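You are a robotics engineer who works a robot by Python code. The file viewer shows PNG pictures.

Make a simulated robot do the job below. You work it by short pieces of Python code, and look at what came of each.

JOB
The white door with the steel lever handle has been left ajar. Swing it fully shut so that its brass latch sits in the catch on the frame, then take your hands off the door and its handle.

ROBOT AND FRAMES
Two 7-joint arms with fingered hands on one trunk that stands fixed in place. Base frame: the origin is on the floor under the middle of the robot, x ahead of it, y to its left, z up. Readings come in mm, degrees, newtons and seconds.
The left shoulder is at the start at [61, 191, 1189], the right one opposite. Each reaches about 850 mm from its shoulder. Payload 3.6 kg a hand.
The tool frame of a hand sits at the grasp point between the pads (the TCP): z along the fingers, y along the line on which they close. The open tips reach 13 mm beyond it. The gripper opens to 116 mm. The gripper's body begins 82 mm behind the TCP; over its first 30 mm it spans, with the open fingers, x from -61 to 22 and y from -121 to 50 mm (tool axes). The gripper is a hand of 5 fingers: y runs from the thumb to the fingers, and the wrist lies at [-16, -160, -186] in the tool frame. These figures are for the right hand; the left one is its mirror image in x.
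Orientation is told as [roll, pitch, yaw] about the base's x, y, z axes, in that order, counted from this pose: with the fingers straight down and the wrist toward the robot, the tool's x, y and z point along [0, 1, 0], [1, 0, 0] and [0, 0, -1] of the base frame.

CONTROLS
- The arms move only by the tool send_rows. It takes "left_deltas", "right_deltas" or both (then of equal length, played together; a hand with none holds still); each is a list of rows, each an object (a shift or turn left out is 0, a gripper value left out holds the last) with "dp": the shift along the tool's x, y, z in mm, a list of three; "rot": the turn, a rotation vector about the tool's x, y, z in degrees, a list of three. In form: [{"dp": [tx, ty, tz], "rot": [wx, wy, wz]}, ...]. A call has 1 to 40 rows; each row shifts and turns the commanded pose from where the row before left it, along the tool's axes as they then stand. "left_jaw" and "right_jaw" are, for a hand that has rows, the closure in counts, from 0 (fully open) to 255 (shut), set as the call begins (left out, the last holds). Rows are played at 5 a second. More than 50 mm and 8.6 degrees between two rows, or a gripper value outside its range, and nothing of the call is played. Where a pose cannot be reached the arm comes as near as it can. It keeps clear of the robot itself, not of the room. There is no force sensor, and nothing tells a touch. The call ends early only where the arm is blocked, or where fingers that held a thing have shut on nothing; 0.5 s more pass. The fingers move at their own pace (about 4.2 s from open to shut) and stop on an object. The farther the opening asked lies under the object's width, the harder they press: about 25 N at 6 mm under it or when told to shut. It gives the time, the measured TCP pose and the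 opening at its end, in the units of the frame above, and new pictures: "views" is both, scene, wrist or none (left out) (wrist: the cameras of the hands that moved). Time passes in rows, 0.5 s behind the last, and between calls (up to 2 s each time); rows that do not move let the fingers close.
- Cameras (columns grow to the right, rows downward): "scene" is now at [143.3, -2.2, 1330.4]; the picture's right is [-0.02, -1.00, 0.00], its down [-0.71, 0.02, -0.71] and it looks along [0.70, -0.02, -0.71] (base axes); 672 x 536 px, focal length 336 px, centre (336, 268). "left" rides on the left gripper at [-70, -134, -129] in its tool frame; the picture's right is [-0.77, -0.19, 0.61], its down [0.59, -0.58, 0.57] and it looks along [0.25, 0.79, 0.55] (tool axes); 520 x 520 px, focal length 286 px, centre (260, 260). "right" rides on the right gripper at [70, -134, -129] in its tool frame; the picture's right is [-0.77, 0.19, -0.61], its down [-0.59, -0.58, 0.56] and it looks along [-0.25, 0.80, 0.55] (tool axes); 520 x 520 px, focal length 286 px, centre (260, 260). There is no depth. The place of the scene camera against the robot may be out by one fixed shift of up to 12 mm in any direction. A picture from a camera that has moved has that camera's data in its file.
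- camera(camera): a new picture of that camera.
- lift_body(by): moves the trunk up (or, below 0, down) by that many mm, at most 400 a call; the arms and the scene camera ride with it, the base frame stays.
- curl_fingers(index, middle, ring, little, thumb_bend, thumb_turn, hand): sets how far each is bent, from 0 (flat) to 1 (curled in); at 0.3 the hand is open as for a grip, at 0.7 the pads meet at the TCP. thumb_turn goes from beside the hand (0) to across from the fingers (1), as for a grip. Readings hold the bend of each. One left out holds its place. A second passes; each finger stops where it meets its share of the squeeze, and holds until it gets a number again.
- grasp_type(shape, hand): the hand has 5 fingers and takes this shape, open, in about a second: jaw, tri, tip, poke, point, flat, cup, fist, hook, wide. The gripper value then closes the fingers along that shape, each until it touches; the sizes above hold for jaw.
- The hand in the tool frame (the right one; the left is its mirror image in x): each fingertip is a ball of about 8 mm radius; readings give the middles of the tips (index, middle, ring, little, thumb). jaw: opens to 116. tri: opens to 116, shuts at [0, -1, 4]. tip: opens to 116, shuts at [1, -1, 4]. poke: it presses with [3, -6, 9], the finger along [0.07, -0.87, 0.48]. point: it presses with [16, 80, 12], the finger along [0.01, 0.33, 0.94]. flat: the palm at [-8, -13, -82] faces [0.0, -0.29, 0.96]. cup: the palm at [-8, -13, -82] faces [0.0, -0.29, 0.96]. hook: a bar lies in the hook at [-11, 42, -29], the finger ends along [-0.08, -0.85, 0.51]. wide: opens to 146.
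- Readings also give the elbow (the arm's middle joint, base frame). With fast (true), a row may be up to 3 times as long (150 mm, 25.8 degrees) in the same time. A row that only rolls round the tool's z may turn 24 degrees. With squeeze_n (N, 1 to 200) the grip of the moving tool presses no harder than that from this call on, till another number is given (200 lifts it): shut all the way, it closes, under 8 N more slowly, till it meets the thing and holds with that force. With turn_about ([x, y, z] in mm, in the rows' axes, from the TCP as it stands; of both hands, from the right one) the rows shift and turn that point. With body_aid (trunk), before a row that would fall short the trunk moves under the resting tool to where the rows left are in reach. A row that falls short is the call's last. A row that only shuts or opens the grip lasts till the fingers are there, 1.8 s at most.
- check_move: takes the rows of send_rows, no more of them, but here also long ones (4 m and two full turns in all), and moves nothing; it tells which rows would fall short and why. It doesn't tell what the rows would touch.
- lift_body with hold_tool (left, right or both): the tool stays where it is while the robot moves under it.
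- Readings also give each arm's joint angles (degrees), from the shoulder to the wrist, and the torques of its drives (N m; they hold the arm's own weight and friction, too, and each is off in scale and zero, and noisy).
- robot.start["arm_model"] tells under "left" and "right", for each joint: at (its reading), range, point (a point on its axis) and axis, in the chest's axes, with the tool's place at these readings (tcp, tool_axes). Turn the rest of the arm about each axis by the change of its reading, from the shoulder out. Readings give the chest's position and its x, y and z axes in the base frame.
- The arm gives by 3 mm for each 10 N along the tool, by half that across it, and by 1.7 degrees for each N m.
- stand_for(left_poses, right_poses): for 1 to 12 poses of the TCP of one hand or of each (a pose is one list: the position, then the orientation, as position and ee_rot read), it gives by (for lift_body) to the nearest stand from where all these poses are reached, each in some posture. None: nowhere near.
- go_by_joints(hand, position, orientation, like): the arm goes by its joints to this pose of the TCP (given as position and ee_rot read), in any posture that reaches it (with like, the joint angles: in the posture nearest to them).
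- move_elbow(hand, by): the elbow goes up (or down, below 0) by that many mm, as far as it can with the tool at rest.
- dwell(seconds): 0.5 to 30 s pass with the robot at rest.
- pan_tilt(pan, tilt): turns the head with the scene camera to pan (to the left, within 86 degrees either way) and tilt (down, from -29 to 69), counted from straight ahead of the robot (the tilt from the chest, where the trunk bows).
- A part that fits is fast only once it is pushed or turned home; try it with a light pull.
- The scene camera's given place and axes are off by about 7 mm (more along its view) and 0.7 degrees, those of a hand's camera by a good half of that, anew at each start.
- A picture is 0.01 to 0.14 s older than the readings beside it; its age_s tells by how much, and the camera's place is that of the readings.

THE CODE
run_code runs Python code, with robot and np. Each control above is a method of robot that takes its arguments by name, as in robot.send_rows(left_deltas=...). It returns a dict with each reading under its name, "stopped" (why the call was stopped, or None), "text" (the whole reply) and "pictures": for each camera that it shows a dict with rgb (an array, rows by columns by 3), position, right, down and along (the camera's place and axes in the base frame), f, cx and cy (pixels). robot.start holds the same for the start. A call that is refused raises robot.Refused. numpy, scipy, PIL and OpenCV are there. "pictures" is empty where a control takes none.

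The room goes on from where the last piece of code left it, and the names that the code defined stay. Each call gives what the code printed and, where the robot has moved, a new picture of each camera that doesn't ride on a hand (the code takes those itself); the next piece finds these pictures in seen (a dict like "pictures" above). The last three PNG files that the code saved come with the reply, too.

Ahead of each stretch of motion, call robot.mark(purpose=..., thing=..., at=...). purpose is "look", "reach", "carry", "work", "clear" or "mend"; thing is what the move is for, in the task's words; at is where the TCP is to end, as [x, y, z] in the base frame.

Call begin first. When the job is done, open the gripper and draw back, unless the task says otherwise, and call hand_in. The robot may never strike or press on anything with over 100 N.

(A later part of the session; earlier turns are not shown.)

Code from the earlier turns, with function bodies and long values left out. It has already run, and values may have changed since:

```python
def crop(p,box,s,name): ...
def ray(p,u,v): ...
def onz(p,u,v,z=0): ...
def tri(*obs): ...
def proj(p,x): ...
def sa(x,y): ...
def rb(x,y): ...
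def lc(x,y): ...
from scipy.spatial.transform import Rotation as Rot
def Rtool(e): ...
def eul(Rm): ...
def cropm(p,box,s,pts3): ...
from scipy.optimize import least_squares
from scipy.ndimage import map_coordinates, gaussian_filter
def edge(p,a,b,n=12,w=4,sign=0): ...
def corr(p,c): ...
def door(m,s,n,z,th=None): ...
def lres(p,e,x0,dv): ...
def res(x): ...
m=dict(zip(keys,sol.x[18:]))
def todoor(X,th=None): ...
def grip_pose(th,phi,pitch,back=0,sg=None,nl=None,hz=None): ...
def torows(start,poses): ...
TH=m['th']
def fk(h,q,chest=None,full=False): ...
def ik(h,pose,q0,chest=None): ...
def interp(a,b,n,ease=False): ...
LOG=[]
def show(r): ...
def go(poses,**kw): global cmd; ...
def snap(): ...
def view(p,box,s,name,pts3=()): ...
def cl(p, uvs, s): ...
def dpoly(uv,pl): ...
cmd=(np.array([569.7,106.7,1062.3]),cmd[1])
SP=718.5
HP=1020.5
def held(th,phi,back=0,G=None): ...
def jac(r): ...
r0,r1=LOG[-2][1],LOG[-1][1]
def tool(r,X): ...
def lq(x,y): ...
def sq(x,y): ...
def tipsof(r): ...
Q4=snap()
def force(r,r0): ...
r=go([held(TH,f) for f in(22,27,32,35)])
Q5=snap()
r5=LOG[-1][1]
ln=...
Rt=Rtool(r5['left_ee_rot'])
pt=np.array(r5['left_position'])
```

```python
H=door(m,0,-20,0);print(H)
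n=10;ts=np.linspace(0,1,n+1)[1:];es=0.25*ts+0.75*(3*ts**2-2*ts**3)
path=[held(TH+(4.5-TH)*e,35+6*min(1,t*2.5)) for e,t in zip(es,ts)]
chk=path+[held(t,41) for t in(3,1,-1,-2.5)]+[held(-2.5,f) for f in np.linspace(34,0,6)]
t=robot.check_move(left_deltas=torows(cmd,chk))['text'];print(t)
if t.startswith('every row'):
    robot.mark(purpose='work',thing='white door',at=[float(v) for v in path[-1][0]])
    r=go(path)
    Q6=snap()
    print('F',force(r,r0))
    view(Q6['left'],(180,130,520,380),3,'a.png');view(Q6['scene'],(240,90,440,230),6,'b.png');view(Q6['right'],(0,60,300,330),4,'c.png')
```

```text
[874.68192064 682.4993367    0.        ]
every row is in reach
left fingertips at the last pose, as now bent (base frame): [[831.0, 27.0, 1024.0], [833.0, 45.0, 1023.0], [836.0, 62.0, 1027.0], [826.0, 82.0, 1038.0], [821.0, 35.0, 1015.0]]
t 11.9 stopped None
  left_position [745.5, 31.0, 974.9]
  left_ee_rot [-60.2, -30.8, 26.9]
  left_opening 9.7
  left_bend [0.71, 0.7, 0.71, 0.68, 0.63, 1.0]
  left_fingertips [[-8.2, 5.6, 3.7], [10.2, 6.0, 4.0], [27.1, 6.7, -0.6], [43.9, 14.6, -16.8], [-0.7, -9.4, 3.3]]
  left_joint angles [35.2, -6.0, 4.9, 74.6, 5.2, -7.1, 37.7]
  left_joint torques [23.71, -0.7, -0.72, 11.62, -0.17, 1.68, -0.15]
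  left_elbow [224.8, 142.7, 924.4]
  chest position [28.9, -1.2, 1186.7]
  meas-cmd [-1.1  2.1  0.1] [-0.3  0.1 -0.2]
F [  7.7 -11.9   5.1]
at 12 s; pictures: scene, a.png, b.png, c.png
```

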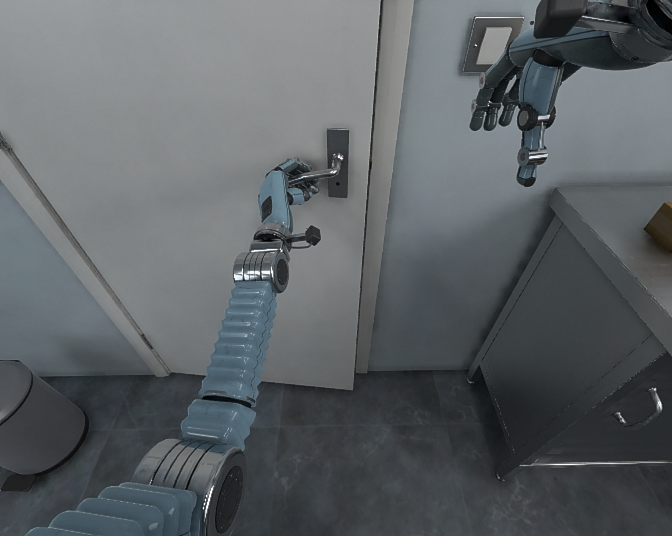

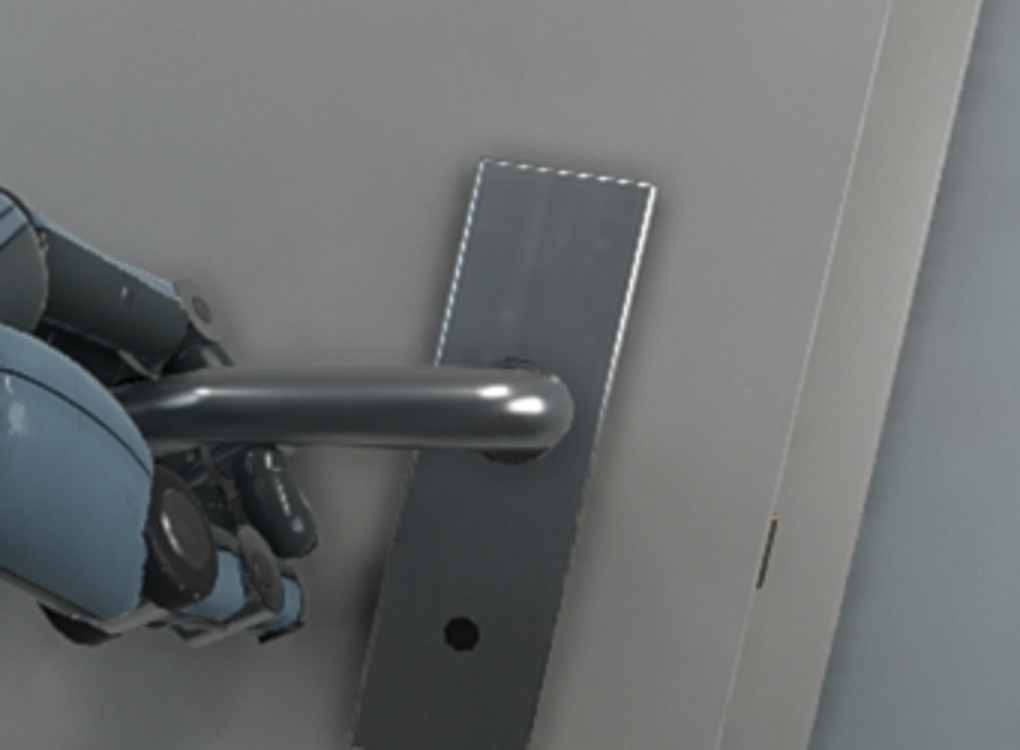

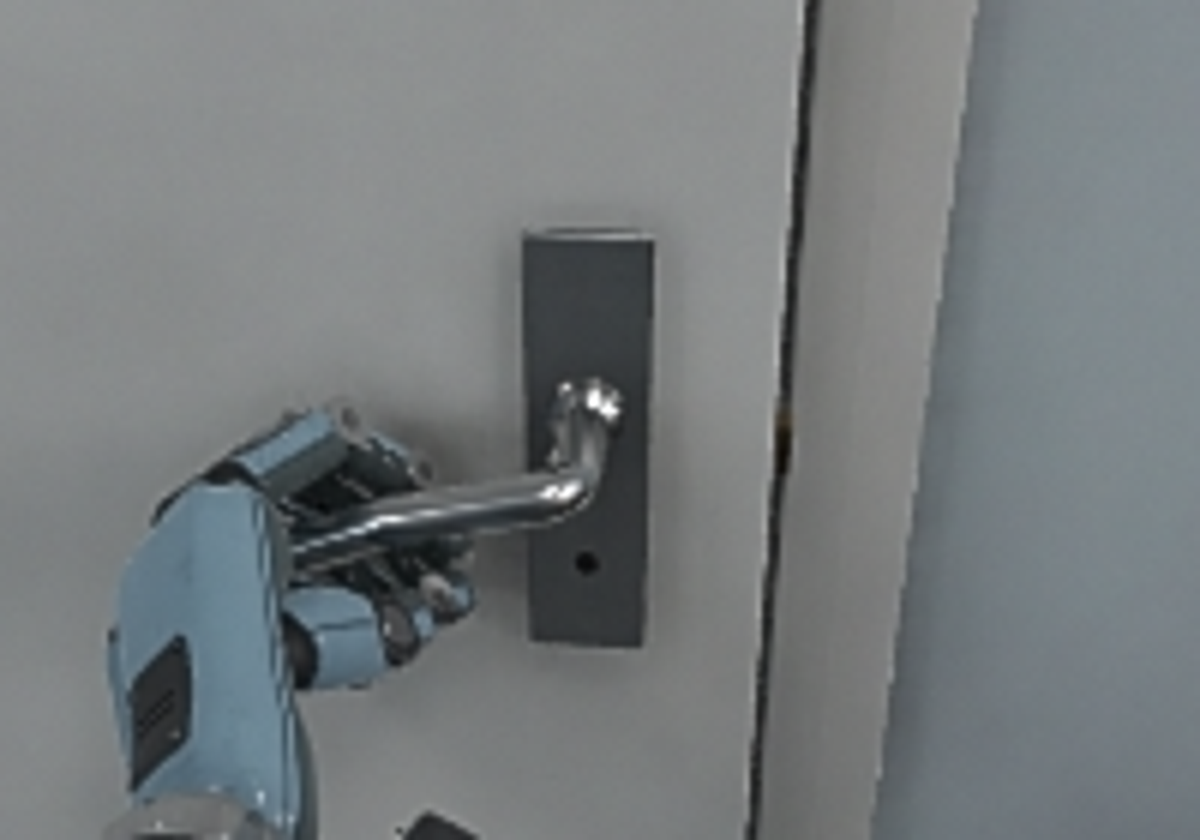

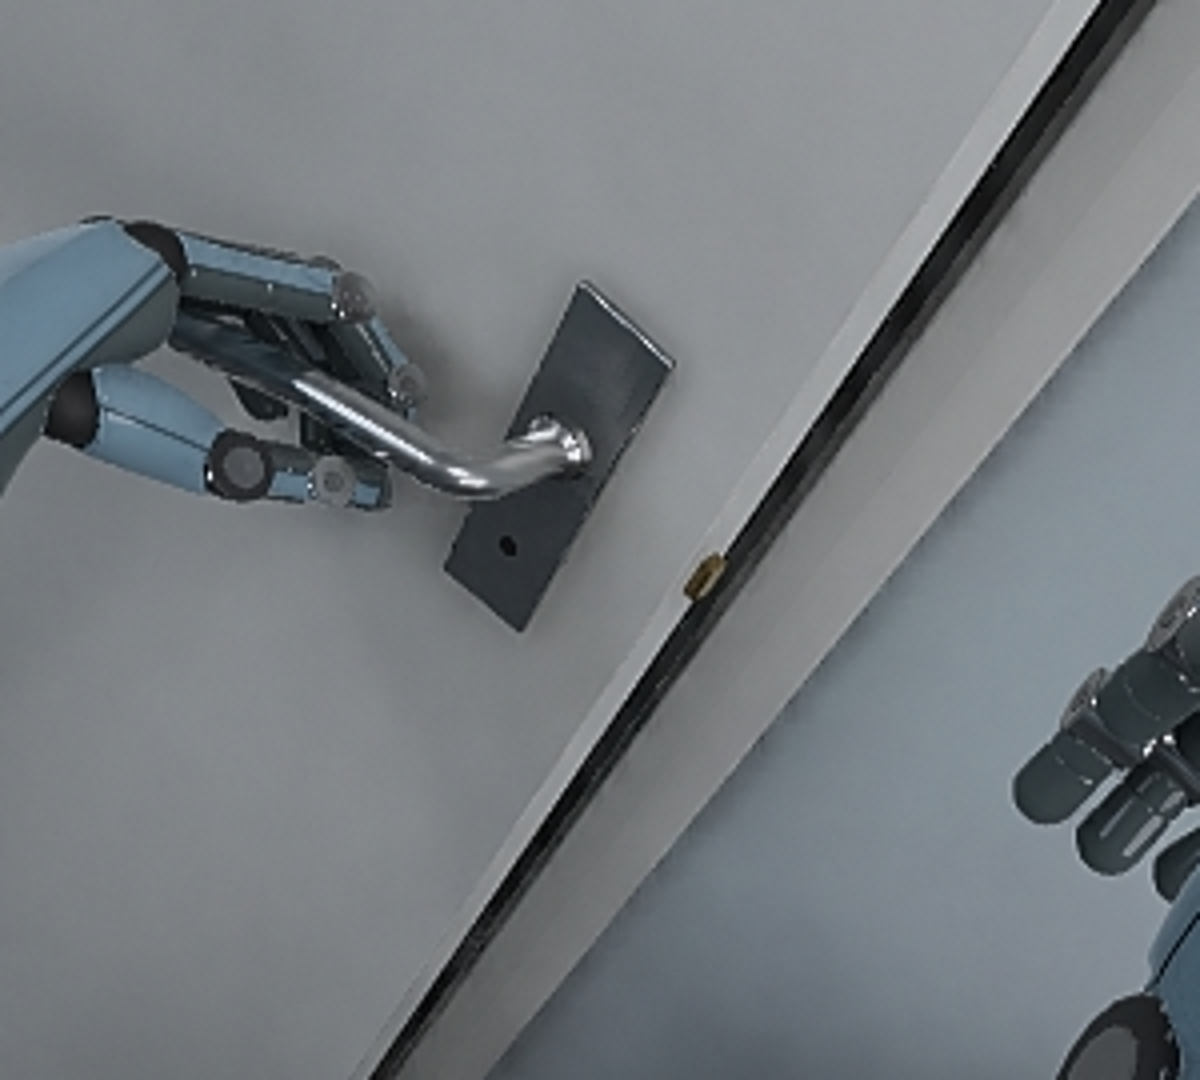

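```python
r6=LOG[-1][1]
def sq6(x,y):return (240+x/6,90+y/6)
def rq6(x,y):return (x/4,60+y/4)
def D(s,n,z,th):
    return H+Rot.from_euler('z',TH-th,degrees=True).apply(door(m,s,n,z)-H)
def toD(X,th):return todoor(H+Rot.from_euler('z',th-TH,degrees=True).apply(X-H))
from scipy.optimize import brentq
K6,e=tri((Q6['left'],*lq(462,634)),(Q6['scene'],*sq6(587,563)),(Q6['right'],*rq6(509,546)))
th6=brentq(lambda t:toD(K6,t)[1]-4.55,-5,20);print(K6,e,th6,toD(K6,th6))
for a,b,c in[((483,160),(524,238),(582,284)),((653,187),(653,238),(672,364))]:
    X,e=tri((Q6['left'],*lq(*a)),(Q6['scene'],*sq6(*b)),(Q6['right'],*rq6(*c)));print(toD(X,th6),e)
ln=[(Q6['left'],np.array([lq(*a) for a in[(20,438),(130,414),(205,404),(350,407),(520,411)]])),(Q6['scene'],np.array([sq6(*a) for a in[(240,570),(295,552),(385,521),(470,509),(560,496)]])),
(Q6['right'],np.array([rq6(*a) for a in[(175,322),(240,353),(305,385),(390,438),(455,477)]]))]
Rt=Rtool(r6['left_ee_rot']);pt=np.array(r6['left_position'])
for x in(-50,-40,-20,-8,0,10,20,27):
    o=least_squares(lambda u:[dpoly(proj(p,pt+Rt@np.r_[x,u]),pl) for p,pl in ln],[0,-30]);X=toD(pt+Rt@np.r_[x,o.x],th6)
    print(x,o.x.round(1),X,'r',np.hypot(SP-X[0],HP-X[2]).round(1),'phi',np.degrees(np.arctan2(HP-X[2],SP-X[0])).round(1),o.fun.round(1))
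for nm,v in dict(PIP=[-12,38,-35],DIP=[-9,24,-4],i=r6['left_fingertips'][0],mi=r6['left_fingertips'][1],ri=r6['left_fingertips'][2],li=r6['left_fingertips'][3],cam=[-70,-134,-129]).items():print(nm,toD(pt+Rt@v,th6))
X,e=tri((Q6['scene'],*sq6(222,472)),(Q6['right'],*rq6(160,250)));print('MCP top',tool(r6,X),toD(X,th6),e)
view(Q6['right'],(0,100,160,220),7,'a.png')
```

```text
[761.  -22.  965.3] [0.9, 1.3, 0.8] 7.195045189755788 [713.2   4.6 965.3]
[ 693.4    2.7 1077.6] [0.8, 0.5, 0.9]
[ 732.9    1.1 1077.9] [0.9, 1.2, 1.2]
-50 [-13.4 -19.5] [ 690.8   54.1 1013.6] r 28.5 phi 14.0 [-0.1  0.8 -0.5]
-40 [ -9.  -25.9] [ 678.4   54.6 1011.2] r 41.2 phi 13.1 [-0.1  0.8 -0.5]
-20 [ -0.2 -38.6] [ 653.6   55.4 1006.2] r 66.5 phi 12.4 [-0.1  0.8 -0.4]
-8 [  4.  -43.7] [ 640.7   54.9 1001.6] r 80.1 phi 13.7 [-0.   0.3 -0.2]
0 [  6.6 -46.5] [632.6  54.3 998.1] r 88.8 phi 14.6 [-0.   0.1 -0.1]
10 [ 10.  -49.6] [622.6  53.1 993.7] r 99.6 phi 15.6 [ 0. -0.  0.]
20 [ 15.  -50.5] [613.   49.3 989.2] r 110.0 phi 16.5 [ 0.9 -0.6 -0.8]
27 [ 22.8 -45.4] [607.6  39.6 985.8] r 116.2 phi 17.4 [ 4.  -2.2 -3.6]
PIP [ 632.    25.  1018.2]
DIP [654.6  13.1 995.6]
i [667.4  20.7 982.3]
mi [655.2  18.6 968.7]
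ri [641.1  19.8 958.4]
li [616.8  24.  956.8]
cam [ 699.   218.1 1013.5]
MCP top [-15.7  15.8 -91.9] [ 612.3   80.8 1033.9] [2.7, 2.7]
at 12 s; pictures: a.png
```

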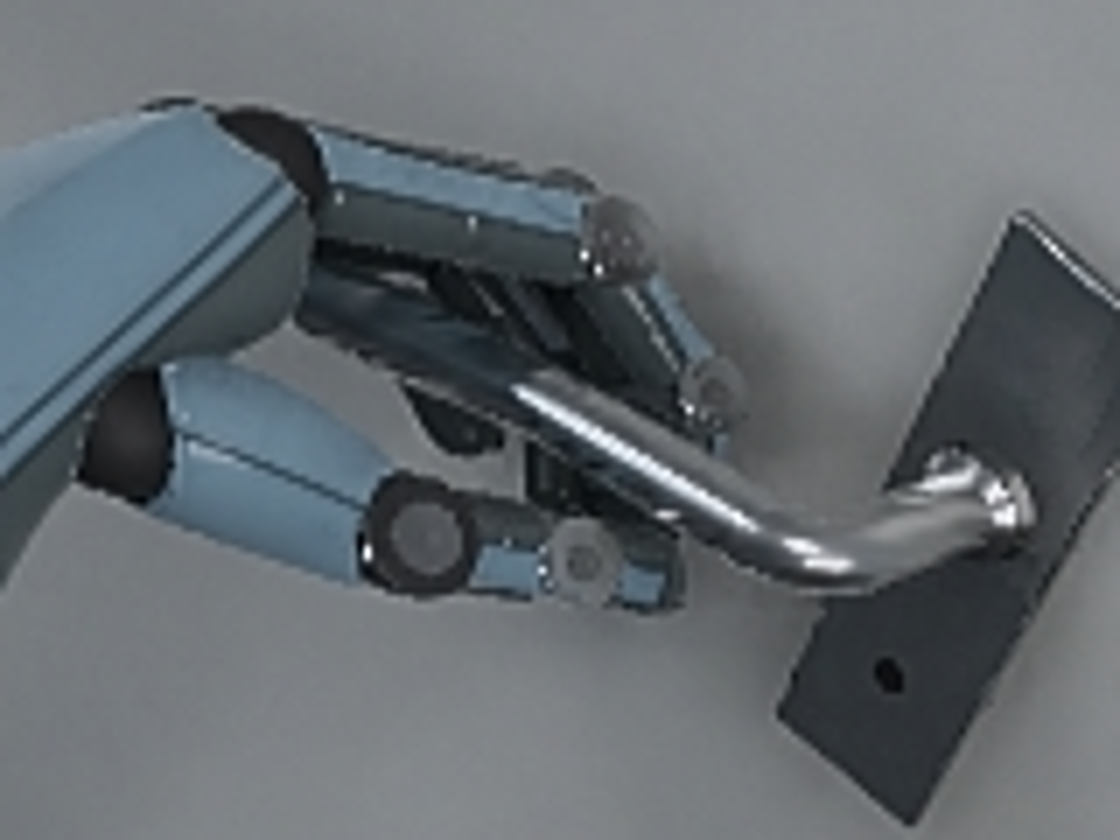

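```python
H=door(m,0,5,0)
th6=brentq(lambda t:toD(K6,t)[1]-4.55,-5,20);print(H,th6,toD(K6,th6))
C6=cmd
cp=np.array([22,13,-57.])
c6=toD(pt+Rt@cp,th6);print('contact',c6,np.hypot(SP-c6[0],HP-c6[2]),np.degrees(np.arctan2(HP-c6[2],SP-c6[0])))
off=C6[0]+C6[1]@cp-(pt+Rt@cp)
def caged(th,phi,rr,roll=0,dn=0):
    X=D(SP-rr*np.cos(np.radians(phi)),c6[1]+dn,HP-rr*np.sin(np.radians(phi)),th)+off
    nn=D(0,1,0,th)-D(0,0,0,th)
    Rm=Rot.from_rotvec(nn*roll,degrees=True).as_matrix()@Rot.from_euler('z',th6-th,degrees=True).as_matrix()@C6[1]
    return X-Rm@cp,Rm
r_6=np.hypot(SP-c6[0],HP-c6[2]);f6=np.degrees(np.arctan2(HP-c6[2],SP-c6[0]))
n=6;ts=np.linspace(0,1,n+1)[1:];es=0.5*ts+0.5*(3*ts**2-2*ts**3)
path=[caged(th6+(5.0-th6)*e,f6+(33.5-f6)*e,r_6+(105-r_6)*e) for e in es]
chk=path+[caged(t,34,105) for t in(3,1.5,0,-1)]+[caged(-1,f,105,(f-34)*.6) for f in np.linspace(28,-2,6)]
t=robot.check_move(left_deltas=torows(cmd,chk))['text'];print(t)
if t.startswith('every row'):
    robot.mark(purpose='mend',thing='steel lever handle',at=[float(v) for v in path[-1][0]])
    r=go(path)
    Q7=snap()
    print('F',force(r,r6))
    view(Q7['left'],(180,90,520,340),3,'a.png');view(Q7['scene'],(240,90,440,230),6,'b.png');view(Q7['right'],(0,60,300,330),4,'c.png')
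```

```text
[850.91497535 690.25383936   0.        ] 7.230877664164242 [717.9   4.5 965.3]
contact [613.7  55.2 989.5] 109.28879174004986 16.478297537920444
left hand would fall short: row 10 (row 10: the arm is stretched; short by 8.0 mm and 1.0 degrees; another posture of the arm reaches the last pose; with body_aid the robot looks for a place from which the rows are in reach)
left fingertips at the last pose, as now bent (base frame): [[847.0, 24.0, 996.0], [849.0, 40.0, 988.0], [846.0, 58.0, 982.0], [843.0, 80.0, 991.0], [836.0, 27.0, 982.0]]
at 14 s; pictures: scene
```

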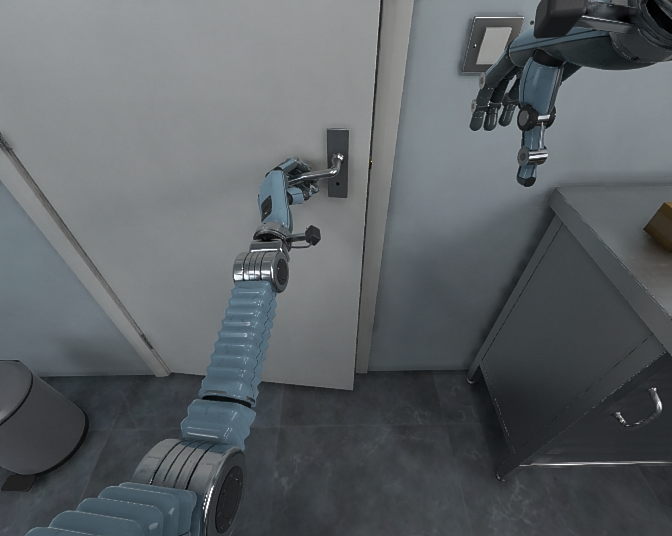

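```python
def caged(th,phi,rr,roll=0,tilt=0,dn=0):
    X=D(SP-rr*np.cos(np.radians(phi)),c6[1]+dn,HP-rr*np.sin(np.radians(phi)),th)+off
    nn=D(0,1,0,th)-D(0,0,0,th)
    Rm=Rot.from_rotvec(nn*roll,degrees=True).as_matrix()@Rot.from_euler('z',th6-th,degrees=True).as_matrix()@C6[1]@Rot.from_euler('x',tilt,degrees=True).as_matrix()
    return X-Rm@cp,Rm
sh=jac(r6)[2][1]
for roll,tilt in[(0,0),(-6,0),(0,8),(-6,8),(0,14),(-6,14)]:
    path=[caged(th6+(5.0-th6)*e,f6+(35-f6)*e,r_6+(104-r_6)*e,roll*e,tilt*e) for e in es]
    chk=path+[caged(t,37,104,roll,tilt) for t in(3,1.5,0,-.5,-1,-1.5,-2)]
    p,Q=caged(0,37,104,roll,tilt);w=p+Q@[16,-160,-186]
    print(roll,tilt,w.round(),np.linalg.norm(w-sh).round(),robot.check_move(left_deltas=torows(cmd,chk))['text'].split('\n')[0])
```

```text
0 0 [588.  39. 929.] 607.0 left hand would fall short: row 10, 11, 12, 13 (row 10: the arm is stretched; short by 5.0 mm and 0.0 degrees; the last pose is in reach with the trunk moved by -150.0 mm; with body_aid the robot looks for a place from which the rows are in reach)
-6 0 [588.  42. 928.] 607.0 left hand would fall short: row 10, 11, 12, 13 (row 10: the arm is stretched; short by 5.0 mm and 0.0 degrees; the last pose is in reach with the trunk moved by -150.0 mm; with body_aid the robot looks for a place from which the rows are in reach)
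0 8 [586.  61. 949.] 592.0 left hand would fall short: row 13 (row 13: the arm is stretched; short by 5.0 mm and 0.0 degrees; the last pose is in reach with the trunk moved by -100.0 mm; with body_aid the robot looks for a place from which the rows are in reach)
-6 8 [586.  62. 950.] 591.0 left hand would fall short: row 13 (row 13: the arm is stretched; short by 5.0 mm and 0.0 degrees; the last pose is in reach with the trunk moved by -100.0 mm; with body_aid the robot looks for a place from which the rows are in reach)
0 14 [587.  78. 964.] 583.0 every row is in reach
-6 14 [587.  77. 967.] 583.0 every row is in reach
at 16 s; pictures: scene
```

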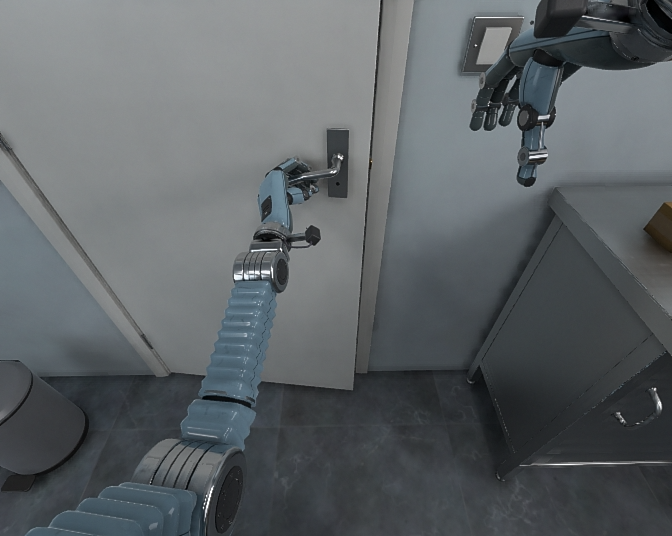

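```python
ROLL,TILT=-4,12
path=[caged(th6+(4.8-th6)*e,f6+(36-f6)*e,r_6+(103-r_6)*e,ROLL*e,TILT*e) for e in es]
chk=path+[caged(t,38,103,ROLL,TILT) for t in(3,1.5,0,-.5,-1,-1.5)]
t=robot.check_move(left_deltas=torows(cmd,chk))['text'];print(t)
if t.startswith('every row'):
    robot.mark(purpose='mend',thing='steel lever handle',at=[float(v) for v in path[-1][0]])
    r=go(path);r7=r
    Q7=snap()
    print('F',force(r,r6))
    view(Q7['left'],(180,60,520,340),3,'a.png');view(Q7['scene'],(240,90,440,230),6,'b.png');view(Q7['right'],(0,60,300,330),4,'c.png')
```

```text
every row is in reach
left fingertips at the last pose, as now bent (base frame): [[843.0, -10.0, 940.0], [844.0, 3.0, 928.0], [842.0, 18.0, 918.0], [842.0, 43.0, 920.0], [830.0, -10.0, 928.0]]
t 19.4 stopped None
  left_position [761.3, 5.4, 937.8]
  left_ee_rot [-50.2, -26.1, 16.3]
  left_opening 10.4
  left_bend [0.71, 0.7, 0.71, 0.68, 0.63, 1.0]
  left_fingertips [[-8.2, 5.6, 3.7], [9.6, 7.1, 3.8], [27.0, 4.7, -1.1], [43.9, 14.6, -16.8], [-0.7, -9.4, 3.3]]
  left_joint angles [40.2, 1.8, -4.5, 67.1, 4.1, -13.0, 46.4]
  left_joint torques [22.91, -0.73, 0.14, 10.92, -0.19, 1.35, -0.14]
  left_elbow [254.8, 173.9, 945.3]
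  chest position [28.9, -1.2, 1186.4]
  meas-cmd [-0.5  2.7  0.7] [ 0.3 -0.1  0.2]
F [ 1.1  0.4 -1.2]
at 19 s; pictures: scene, a.png, b.png, c.png
```

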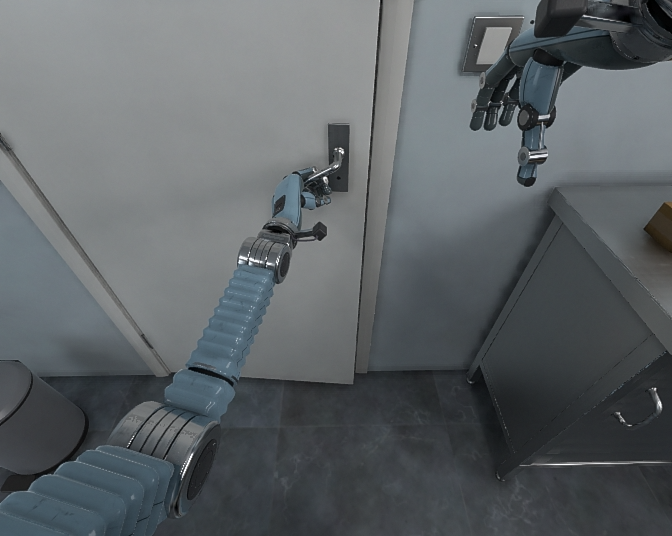

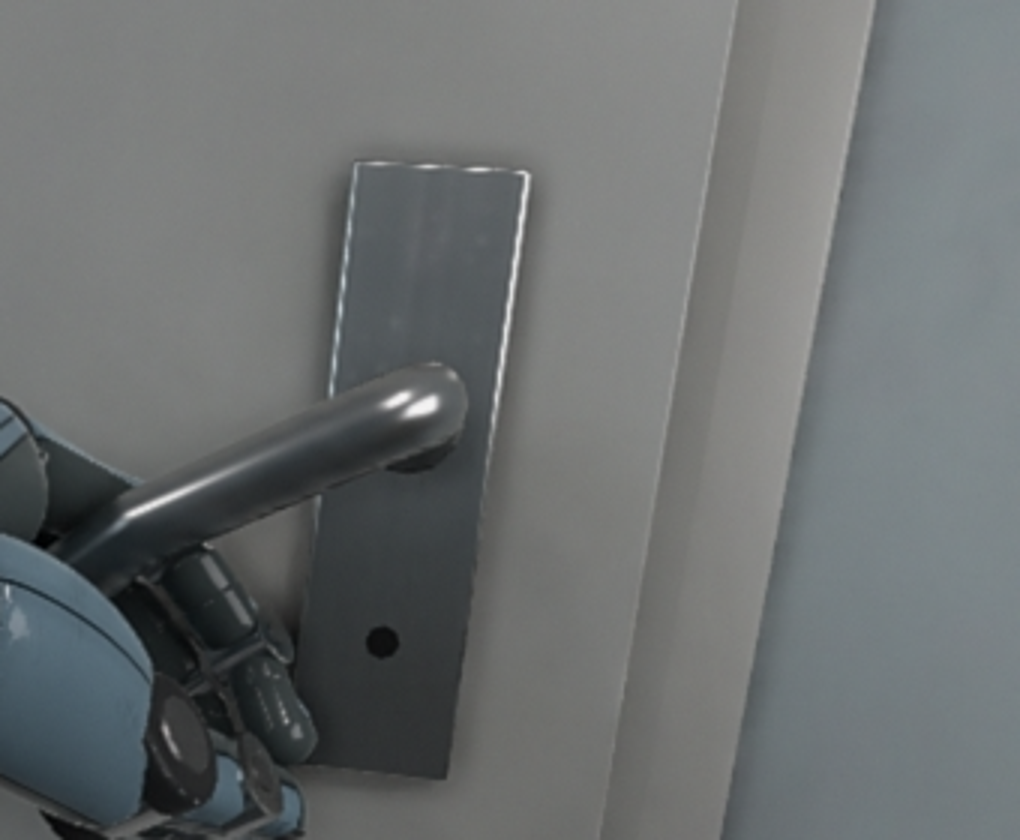

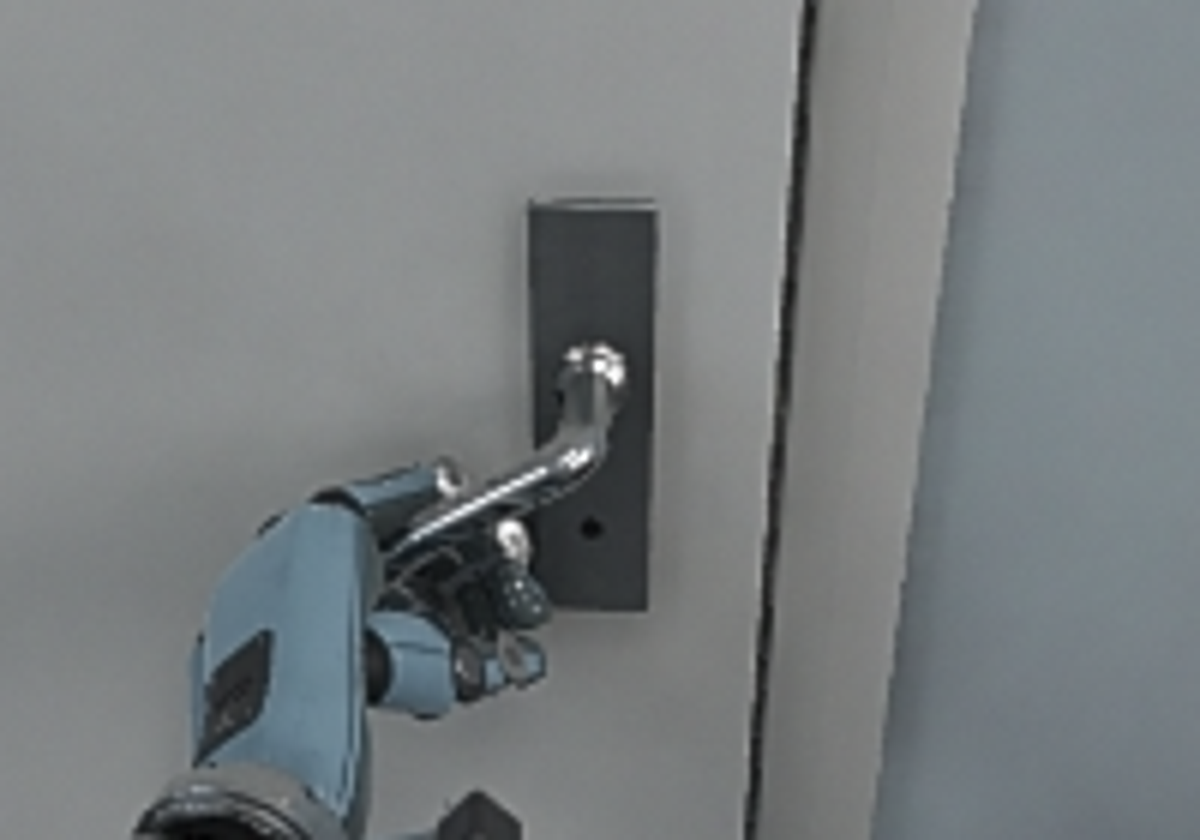

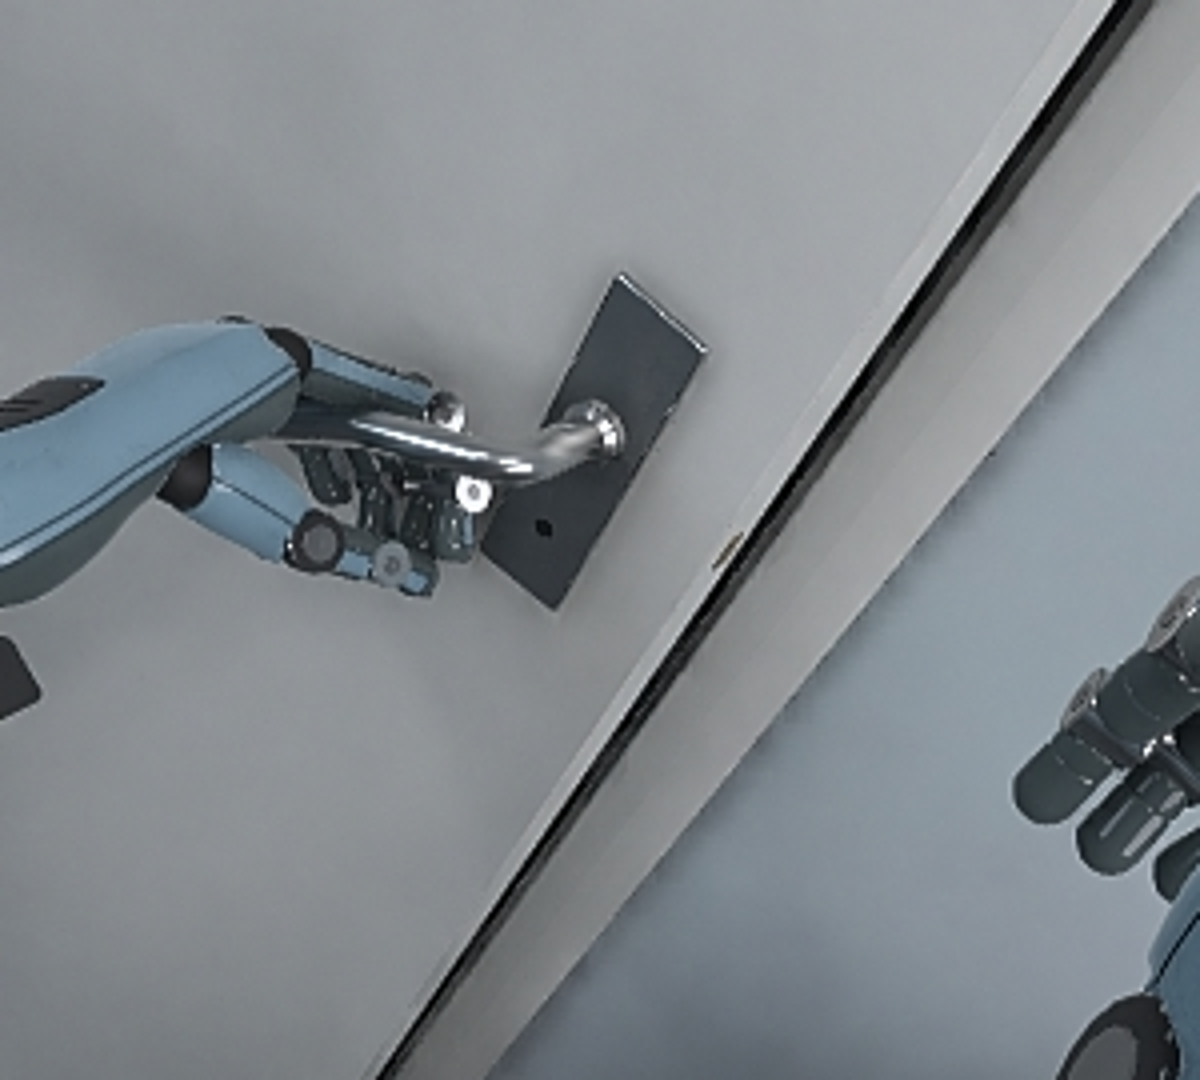

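```python
def blob(p,uv,w):
    g=p['rgb'].astype(float).mean(2);u,v=uv
    x0,y0=int(u)-w,int(v)-w;sub=gaussian_filter(g,1)[y0:y0+2*w+1,x0:x0+2*w+1];j,i=np.unravel_index(sub.argmin(),sub.shape)
    x0,y0=x0+i-w,y0+j-w;sub=g[y0:y0+2*w+1,x0:x0+2*w+1];wt=np.clip(0.8*np.median(sub)-sub,0,None)
    yy,xx=np.mgrid[:2*w+1,:2*w+1];return np.array([x0+.5+(wt*xx).sum()/wt.sum(),y0+.5+(wt*yy).sum()/wt.sum()])
def doorang(Q,g,cams=('scene','right','left')):
    ob=[(Q[c],*blob(Q[c],proj(Q[c],D(718,4.55,965,g)),10 if c=='left' else 4)) for c in cams]
    K,e=tri(*ob);th=brentq(lambda t:todoor(H+Rot.from_euler('z',t-TH,degrees=True).apply(K-H))[1]-4.55,-8,22)
    print('key',K,e,'th',round(th,2),[np.round(o[1:],2).tolist() for o in ob]);return th
th7=doorang(Q7,5.1)
dth=th7-4.8
goal=0.3-dth
if abs(dth)<0.7:
    path=[caged(4.8+(goal-4.8)*e,36+min(1,3*e),103,ROLL,TILT) for e in(.08,.24,.44,.63,.78,.89,.96,1)]
    robot.mark(purpose='work',thing='white door',at=[float(v) for v in path[-1][0]])
    r8=go(path);Q8=snap();print('F',force(r8,r7));th8=doorang(Q8,0.3)
    view(Q8['left'],(180,60,520,340),3,'a.png');view(Q8['scene'],(240,90,440,230),6,'b.png');view(Q8['right'],(0,60,300,330),4,'c.png')
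```

```text
key [783.  -24.5 965.7] [1.0, 0.7, 1.0] th 5.46 [[338.55, 178.11], [136.0, 192.01], [307.46, 274.19]]
t 21.5 stopped None
  left_position [823.6, -1.1, 938.0]
  left_ee_rot [-50.4, -25.9, 21.3]
  left_opening 10.4
  left_bend [0.71, 0.7, 0.71, 0.68, 0.63, 1.0]
  left_fingertips [[-8.2, 5.6, 3.7], [9.6, 7.1, 3.8], [27.0, 4.7, -1.1], [43.9, 14.6, -16.8], [-0.7, -9.4, 3.3]]
  left_joint angles [56.5, -4.7, 13.2, 39.6, -5.8, -0.6, 42.8]
  left_joint torques [28.28, 0.28, -1.27, 10.07, -0.16, 1.66, -0.17]
  left_elbow [308.8, 126.3, 1002.9]
  chest position [28.8, -1.0, 1186.3]
  meas-cmd [-0.2  2.6  2.4] [ 0.1  0.1 -0.1]
F [37.5 -9.6 -5.8]
key [848.3 -27.5 964.7] [1.4, 1.0, 1.0] th 0.24 [[339.74, 163.51], [155.69, 179.96], [305.76, 272.97]]
at 21 s; pictures: scene, a.png, b.png, c.png
```

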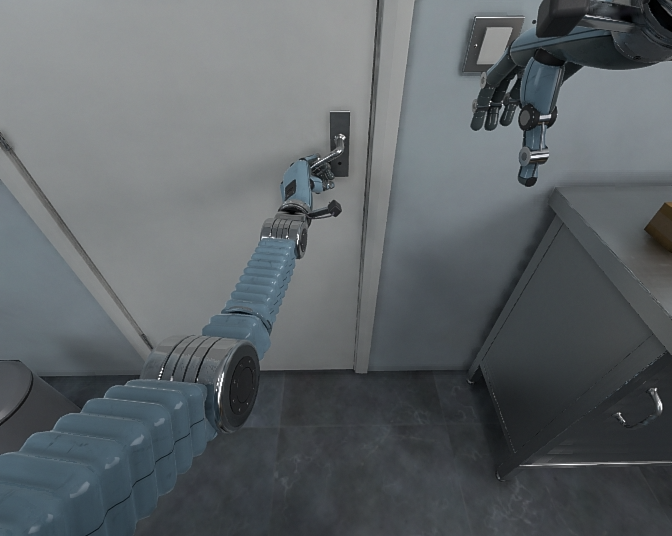

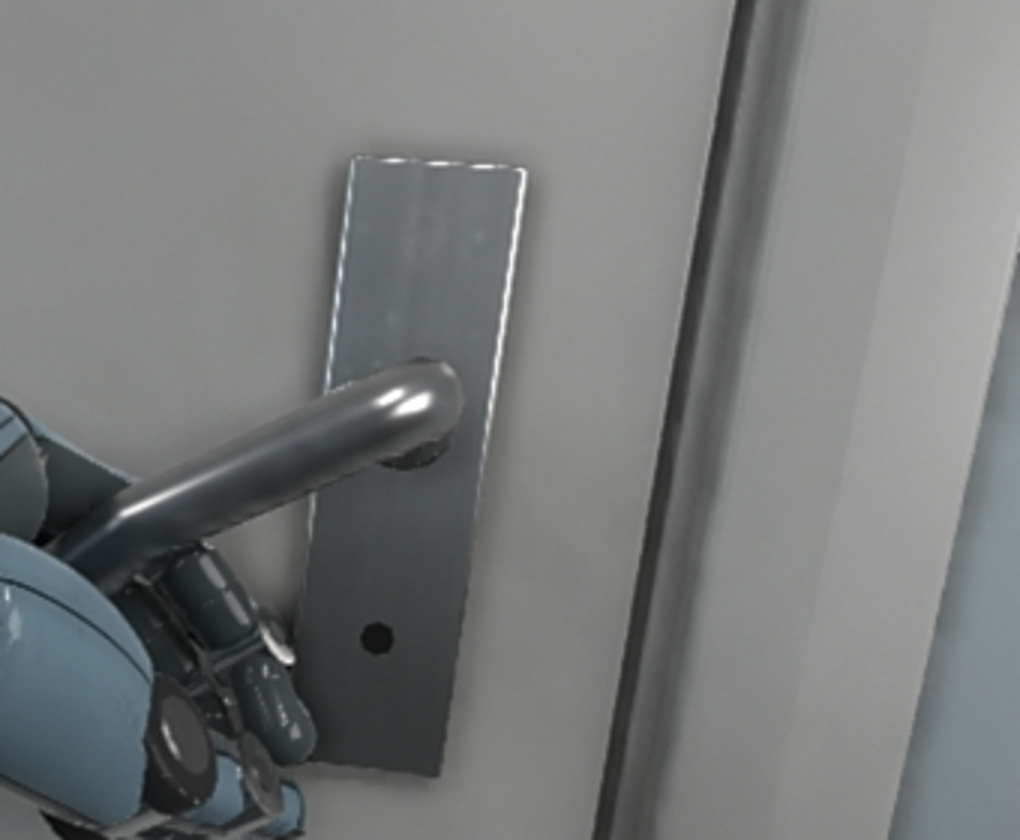

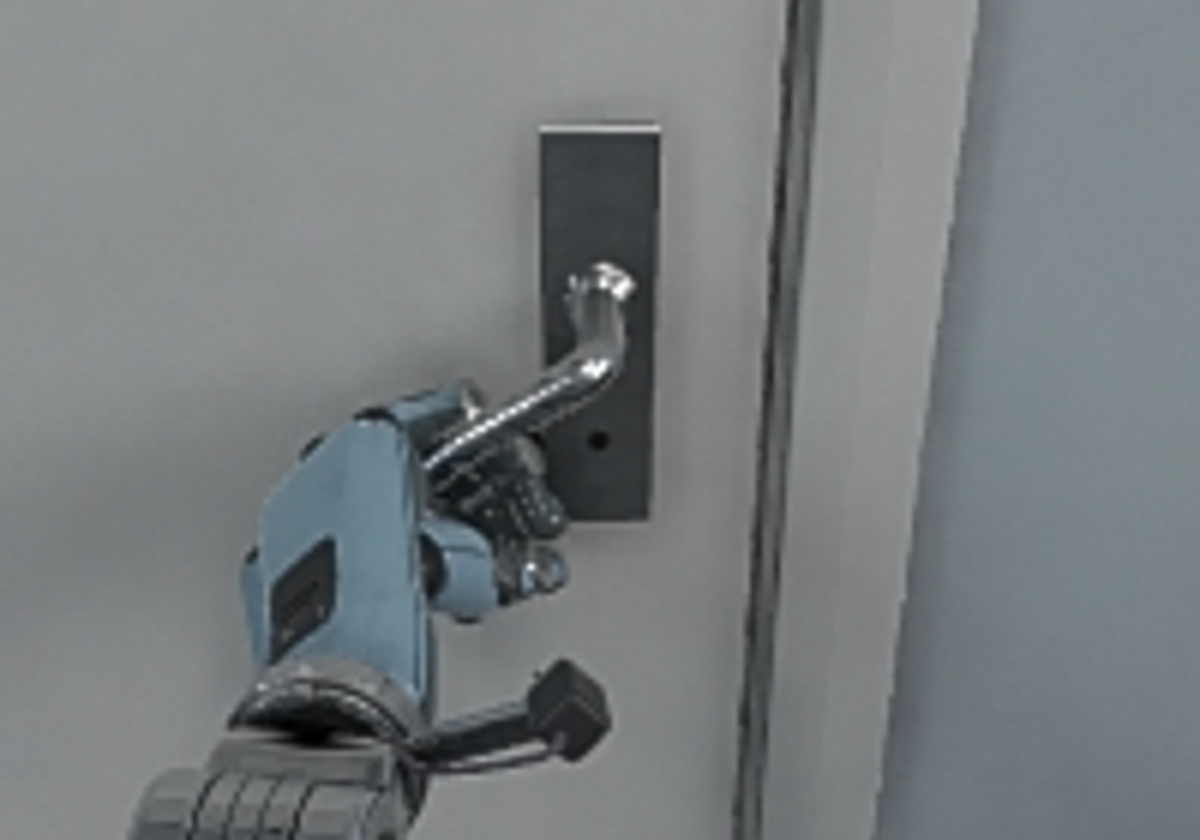

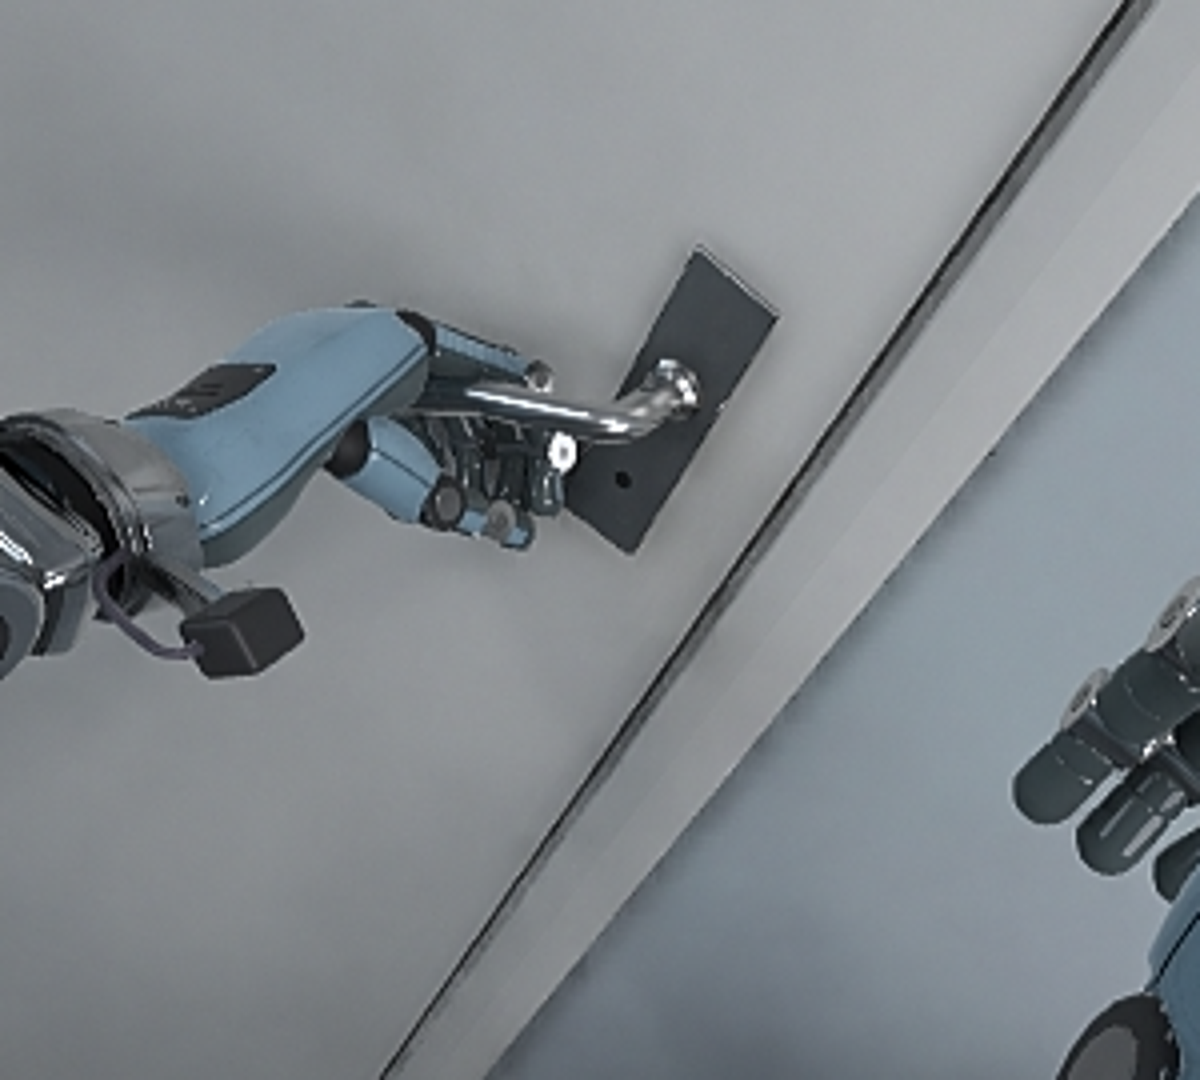

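```python
g2=goal-0.45
path=[caged(goal+(g2-goal)*e,37,103,ROLL,TILT) for e in(.5,1)]
robot.mark(purpose='work',thing='white door',at=[float(v) for v in path[-1][0]])
r9=go(path);Q9=snap();print('F',force(r9,r8));th9=doorang(Q9,0)
view(Q9['left'],(180,60,520,340),3,'a.png');view(Q9['scene'],(240,300,440,420),6,'b.png')
```

```text
t 22.4 stopped None
  left_position [825.6, -0.1, 938.3]
  left_ee_rot [-50.8, -26.4, 22.4]
  left_opening 9.7
  left_bend [0.71, 0.71, 0.71, 0.68, 0.63, 1.0]
  left_fingertips [[-8.2, 5.6, 3.7], [9.8, 4.5, 3.3], [27.0, 4.7, -1.1], [43.9, 14.6, -16.8], [-0.7, -9.4, 3.3]]
  left_joint angles [57.8, -5.8, 17.3, 37.4, -7.5, 1.2, 40.8]
  left_joint torques [29.77, 2.42, -0.33, 10.37, -0.3, 1.38, -0.17]
  left_elbow [310.7, 119.2, 1010.4]
  chest position [26.5, 0.9, 1187.8]
  meas-cmd [-3.6  3.8  2.7] [-0.1 -0.5  0.4]
F [14.1 -0.8 -2. ]
key [850.4 -27.7 964.3] [0.9, 0.7, 0.7] th 0.08 [[339.44, 163.62], [155.86, 180.06], [306.85, 274.7]]
at 22 s; pictures: scene, a.png, b.png
```

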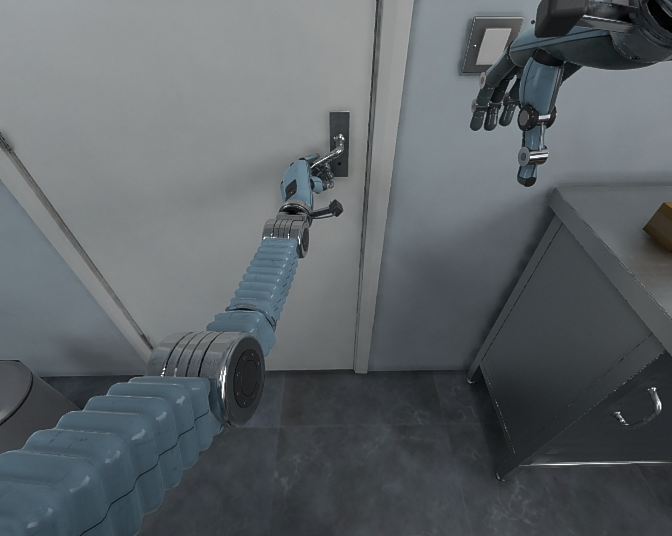

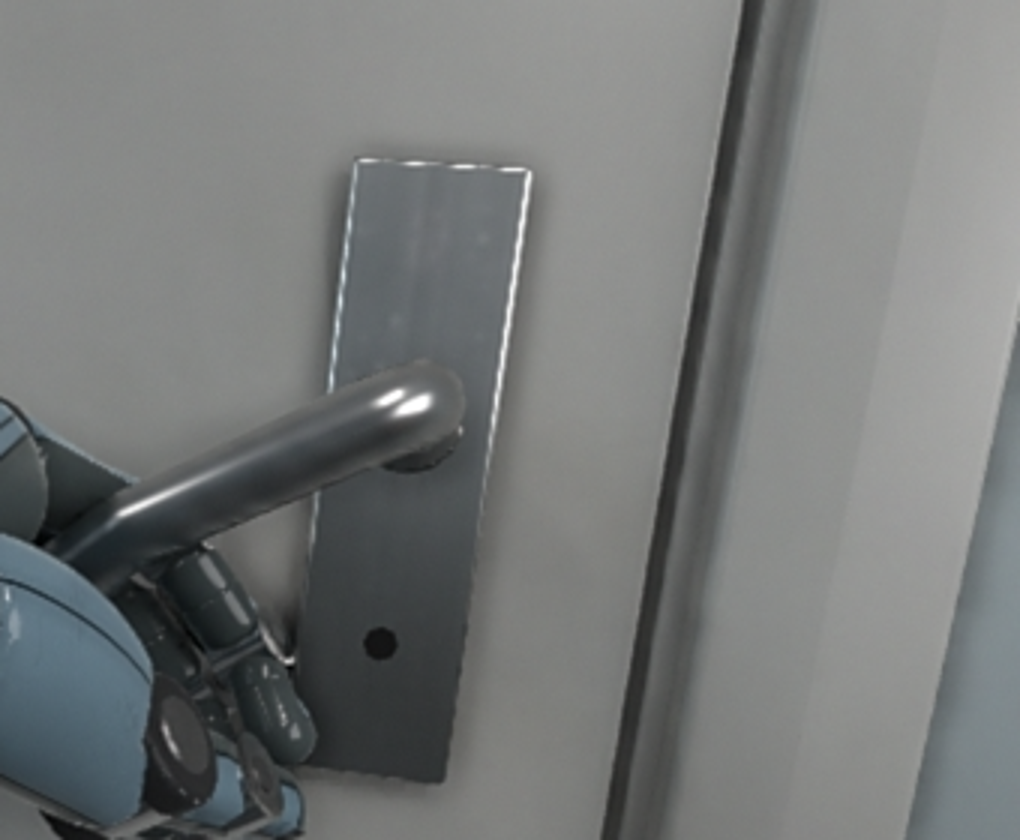

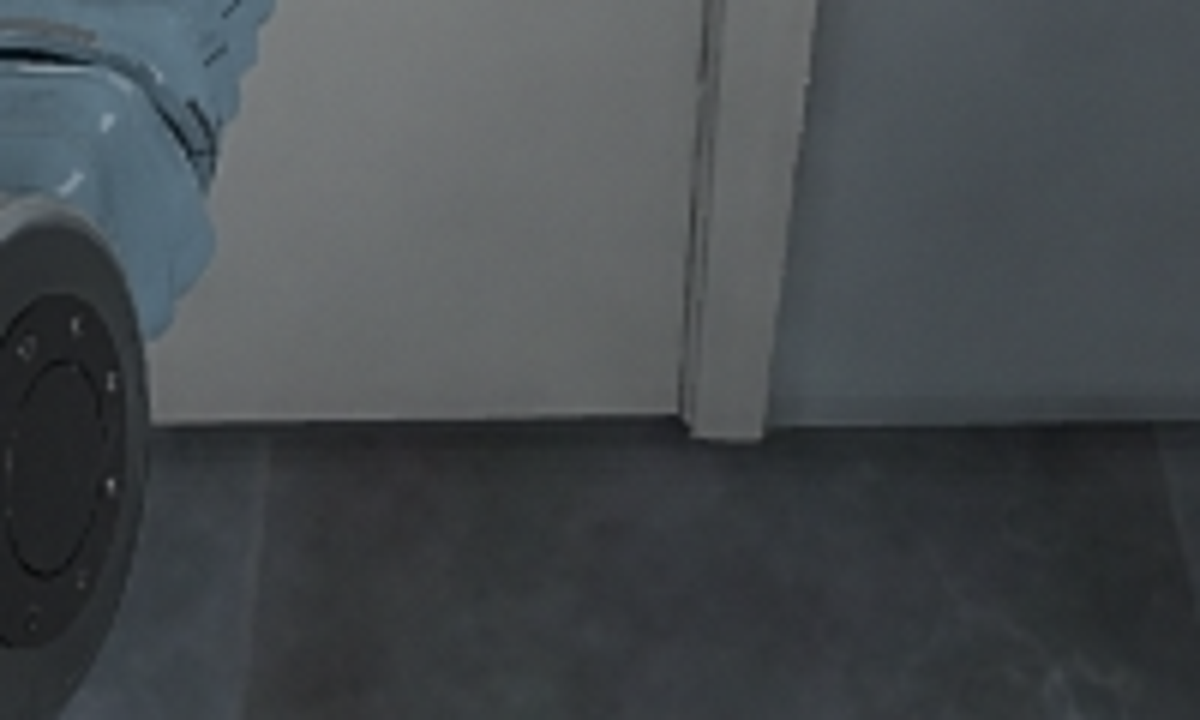

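```python
n=8;ts=np.linspace(0,1,n+1)[1:];es=0.5*ts+0.5*(3*ts**2-2*ts**3)
g3=g2+0.08
path=[caged(g2+(g3-g2)*e,37-40*e,103+2*e,ROLL+(-34-ROLL)*e,TILT) for e in es]
t=robot.check_move(left_deltas=torows(cmd,path))['text'];print(t)
if t.startswith('every row'):
    robot.mark(purpose='work',thing='steel lever handle',at=[float(v) for v in path[-1][0]])
    r10=go(path);Q10=snap();th10=doorang(Q10,0)
    view(Q10['left'],(180,60,520,340),3,'a.png');view(Q10['scene'],(240,90,440,230),6,'b.png');view(Q10['right'],(0,60,300,330),4,'c.png')
```

```text
every row is in reach
left fingertips at the last pose, as now bent (base frame): [[833.0, 30.0, 980.0], [832.0, 48.0, 976.0], [832.0, 66.0, 975.0], [833.0, 86.0, 990.0], [820.0, 37.0, 971.0]]
t 26.5 stopped None
  left_position [823.9, 39.3, 976.0]
  left_ee_rot [-17.0, -32.9, 5.2]
  left_opening 8.5
  left_bend [0.71, 0.71, 0.71, 0.68, 0.64, 1.0]
  left_fingertips [[-7.1, 4.5, 4.8], [10.3, 4.0, 3.3], [27.0, 4.7, -1.1], [43.9, 14.6, -16.8], [0.1, -8.9, 1.5]]
  left_joint angles [55.0, 4.6, -4.8, 55.4, -17.6, -22.3, 44.0]
  left_joint torques [33.09, 5.76, 1.78, 13.79, -0.64, 2.65, -0.01]
  left_elbow [314.4, 165.9, 1005.6]
  chest position [28.7, 0.1, 1187.3]
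  meas-cmd [-3.8  1.6 -2.5] [-0.1 -0.2  0.2]
key [846.6 -28.  965.8] [1.3, 0.5, 1.1] th 0.38 [[339.45, 163.53], [155.71, 179.81], [356.52, 284.32]]
at 26 s; pictures: scene, a.png, b.png, c.png
```

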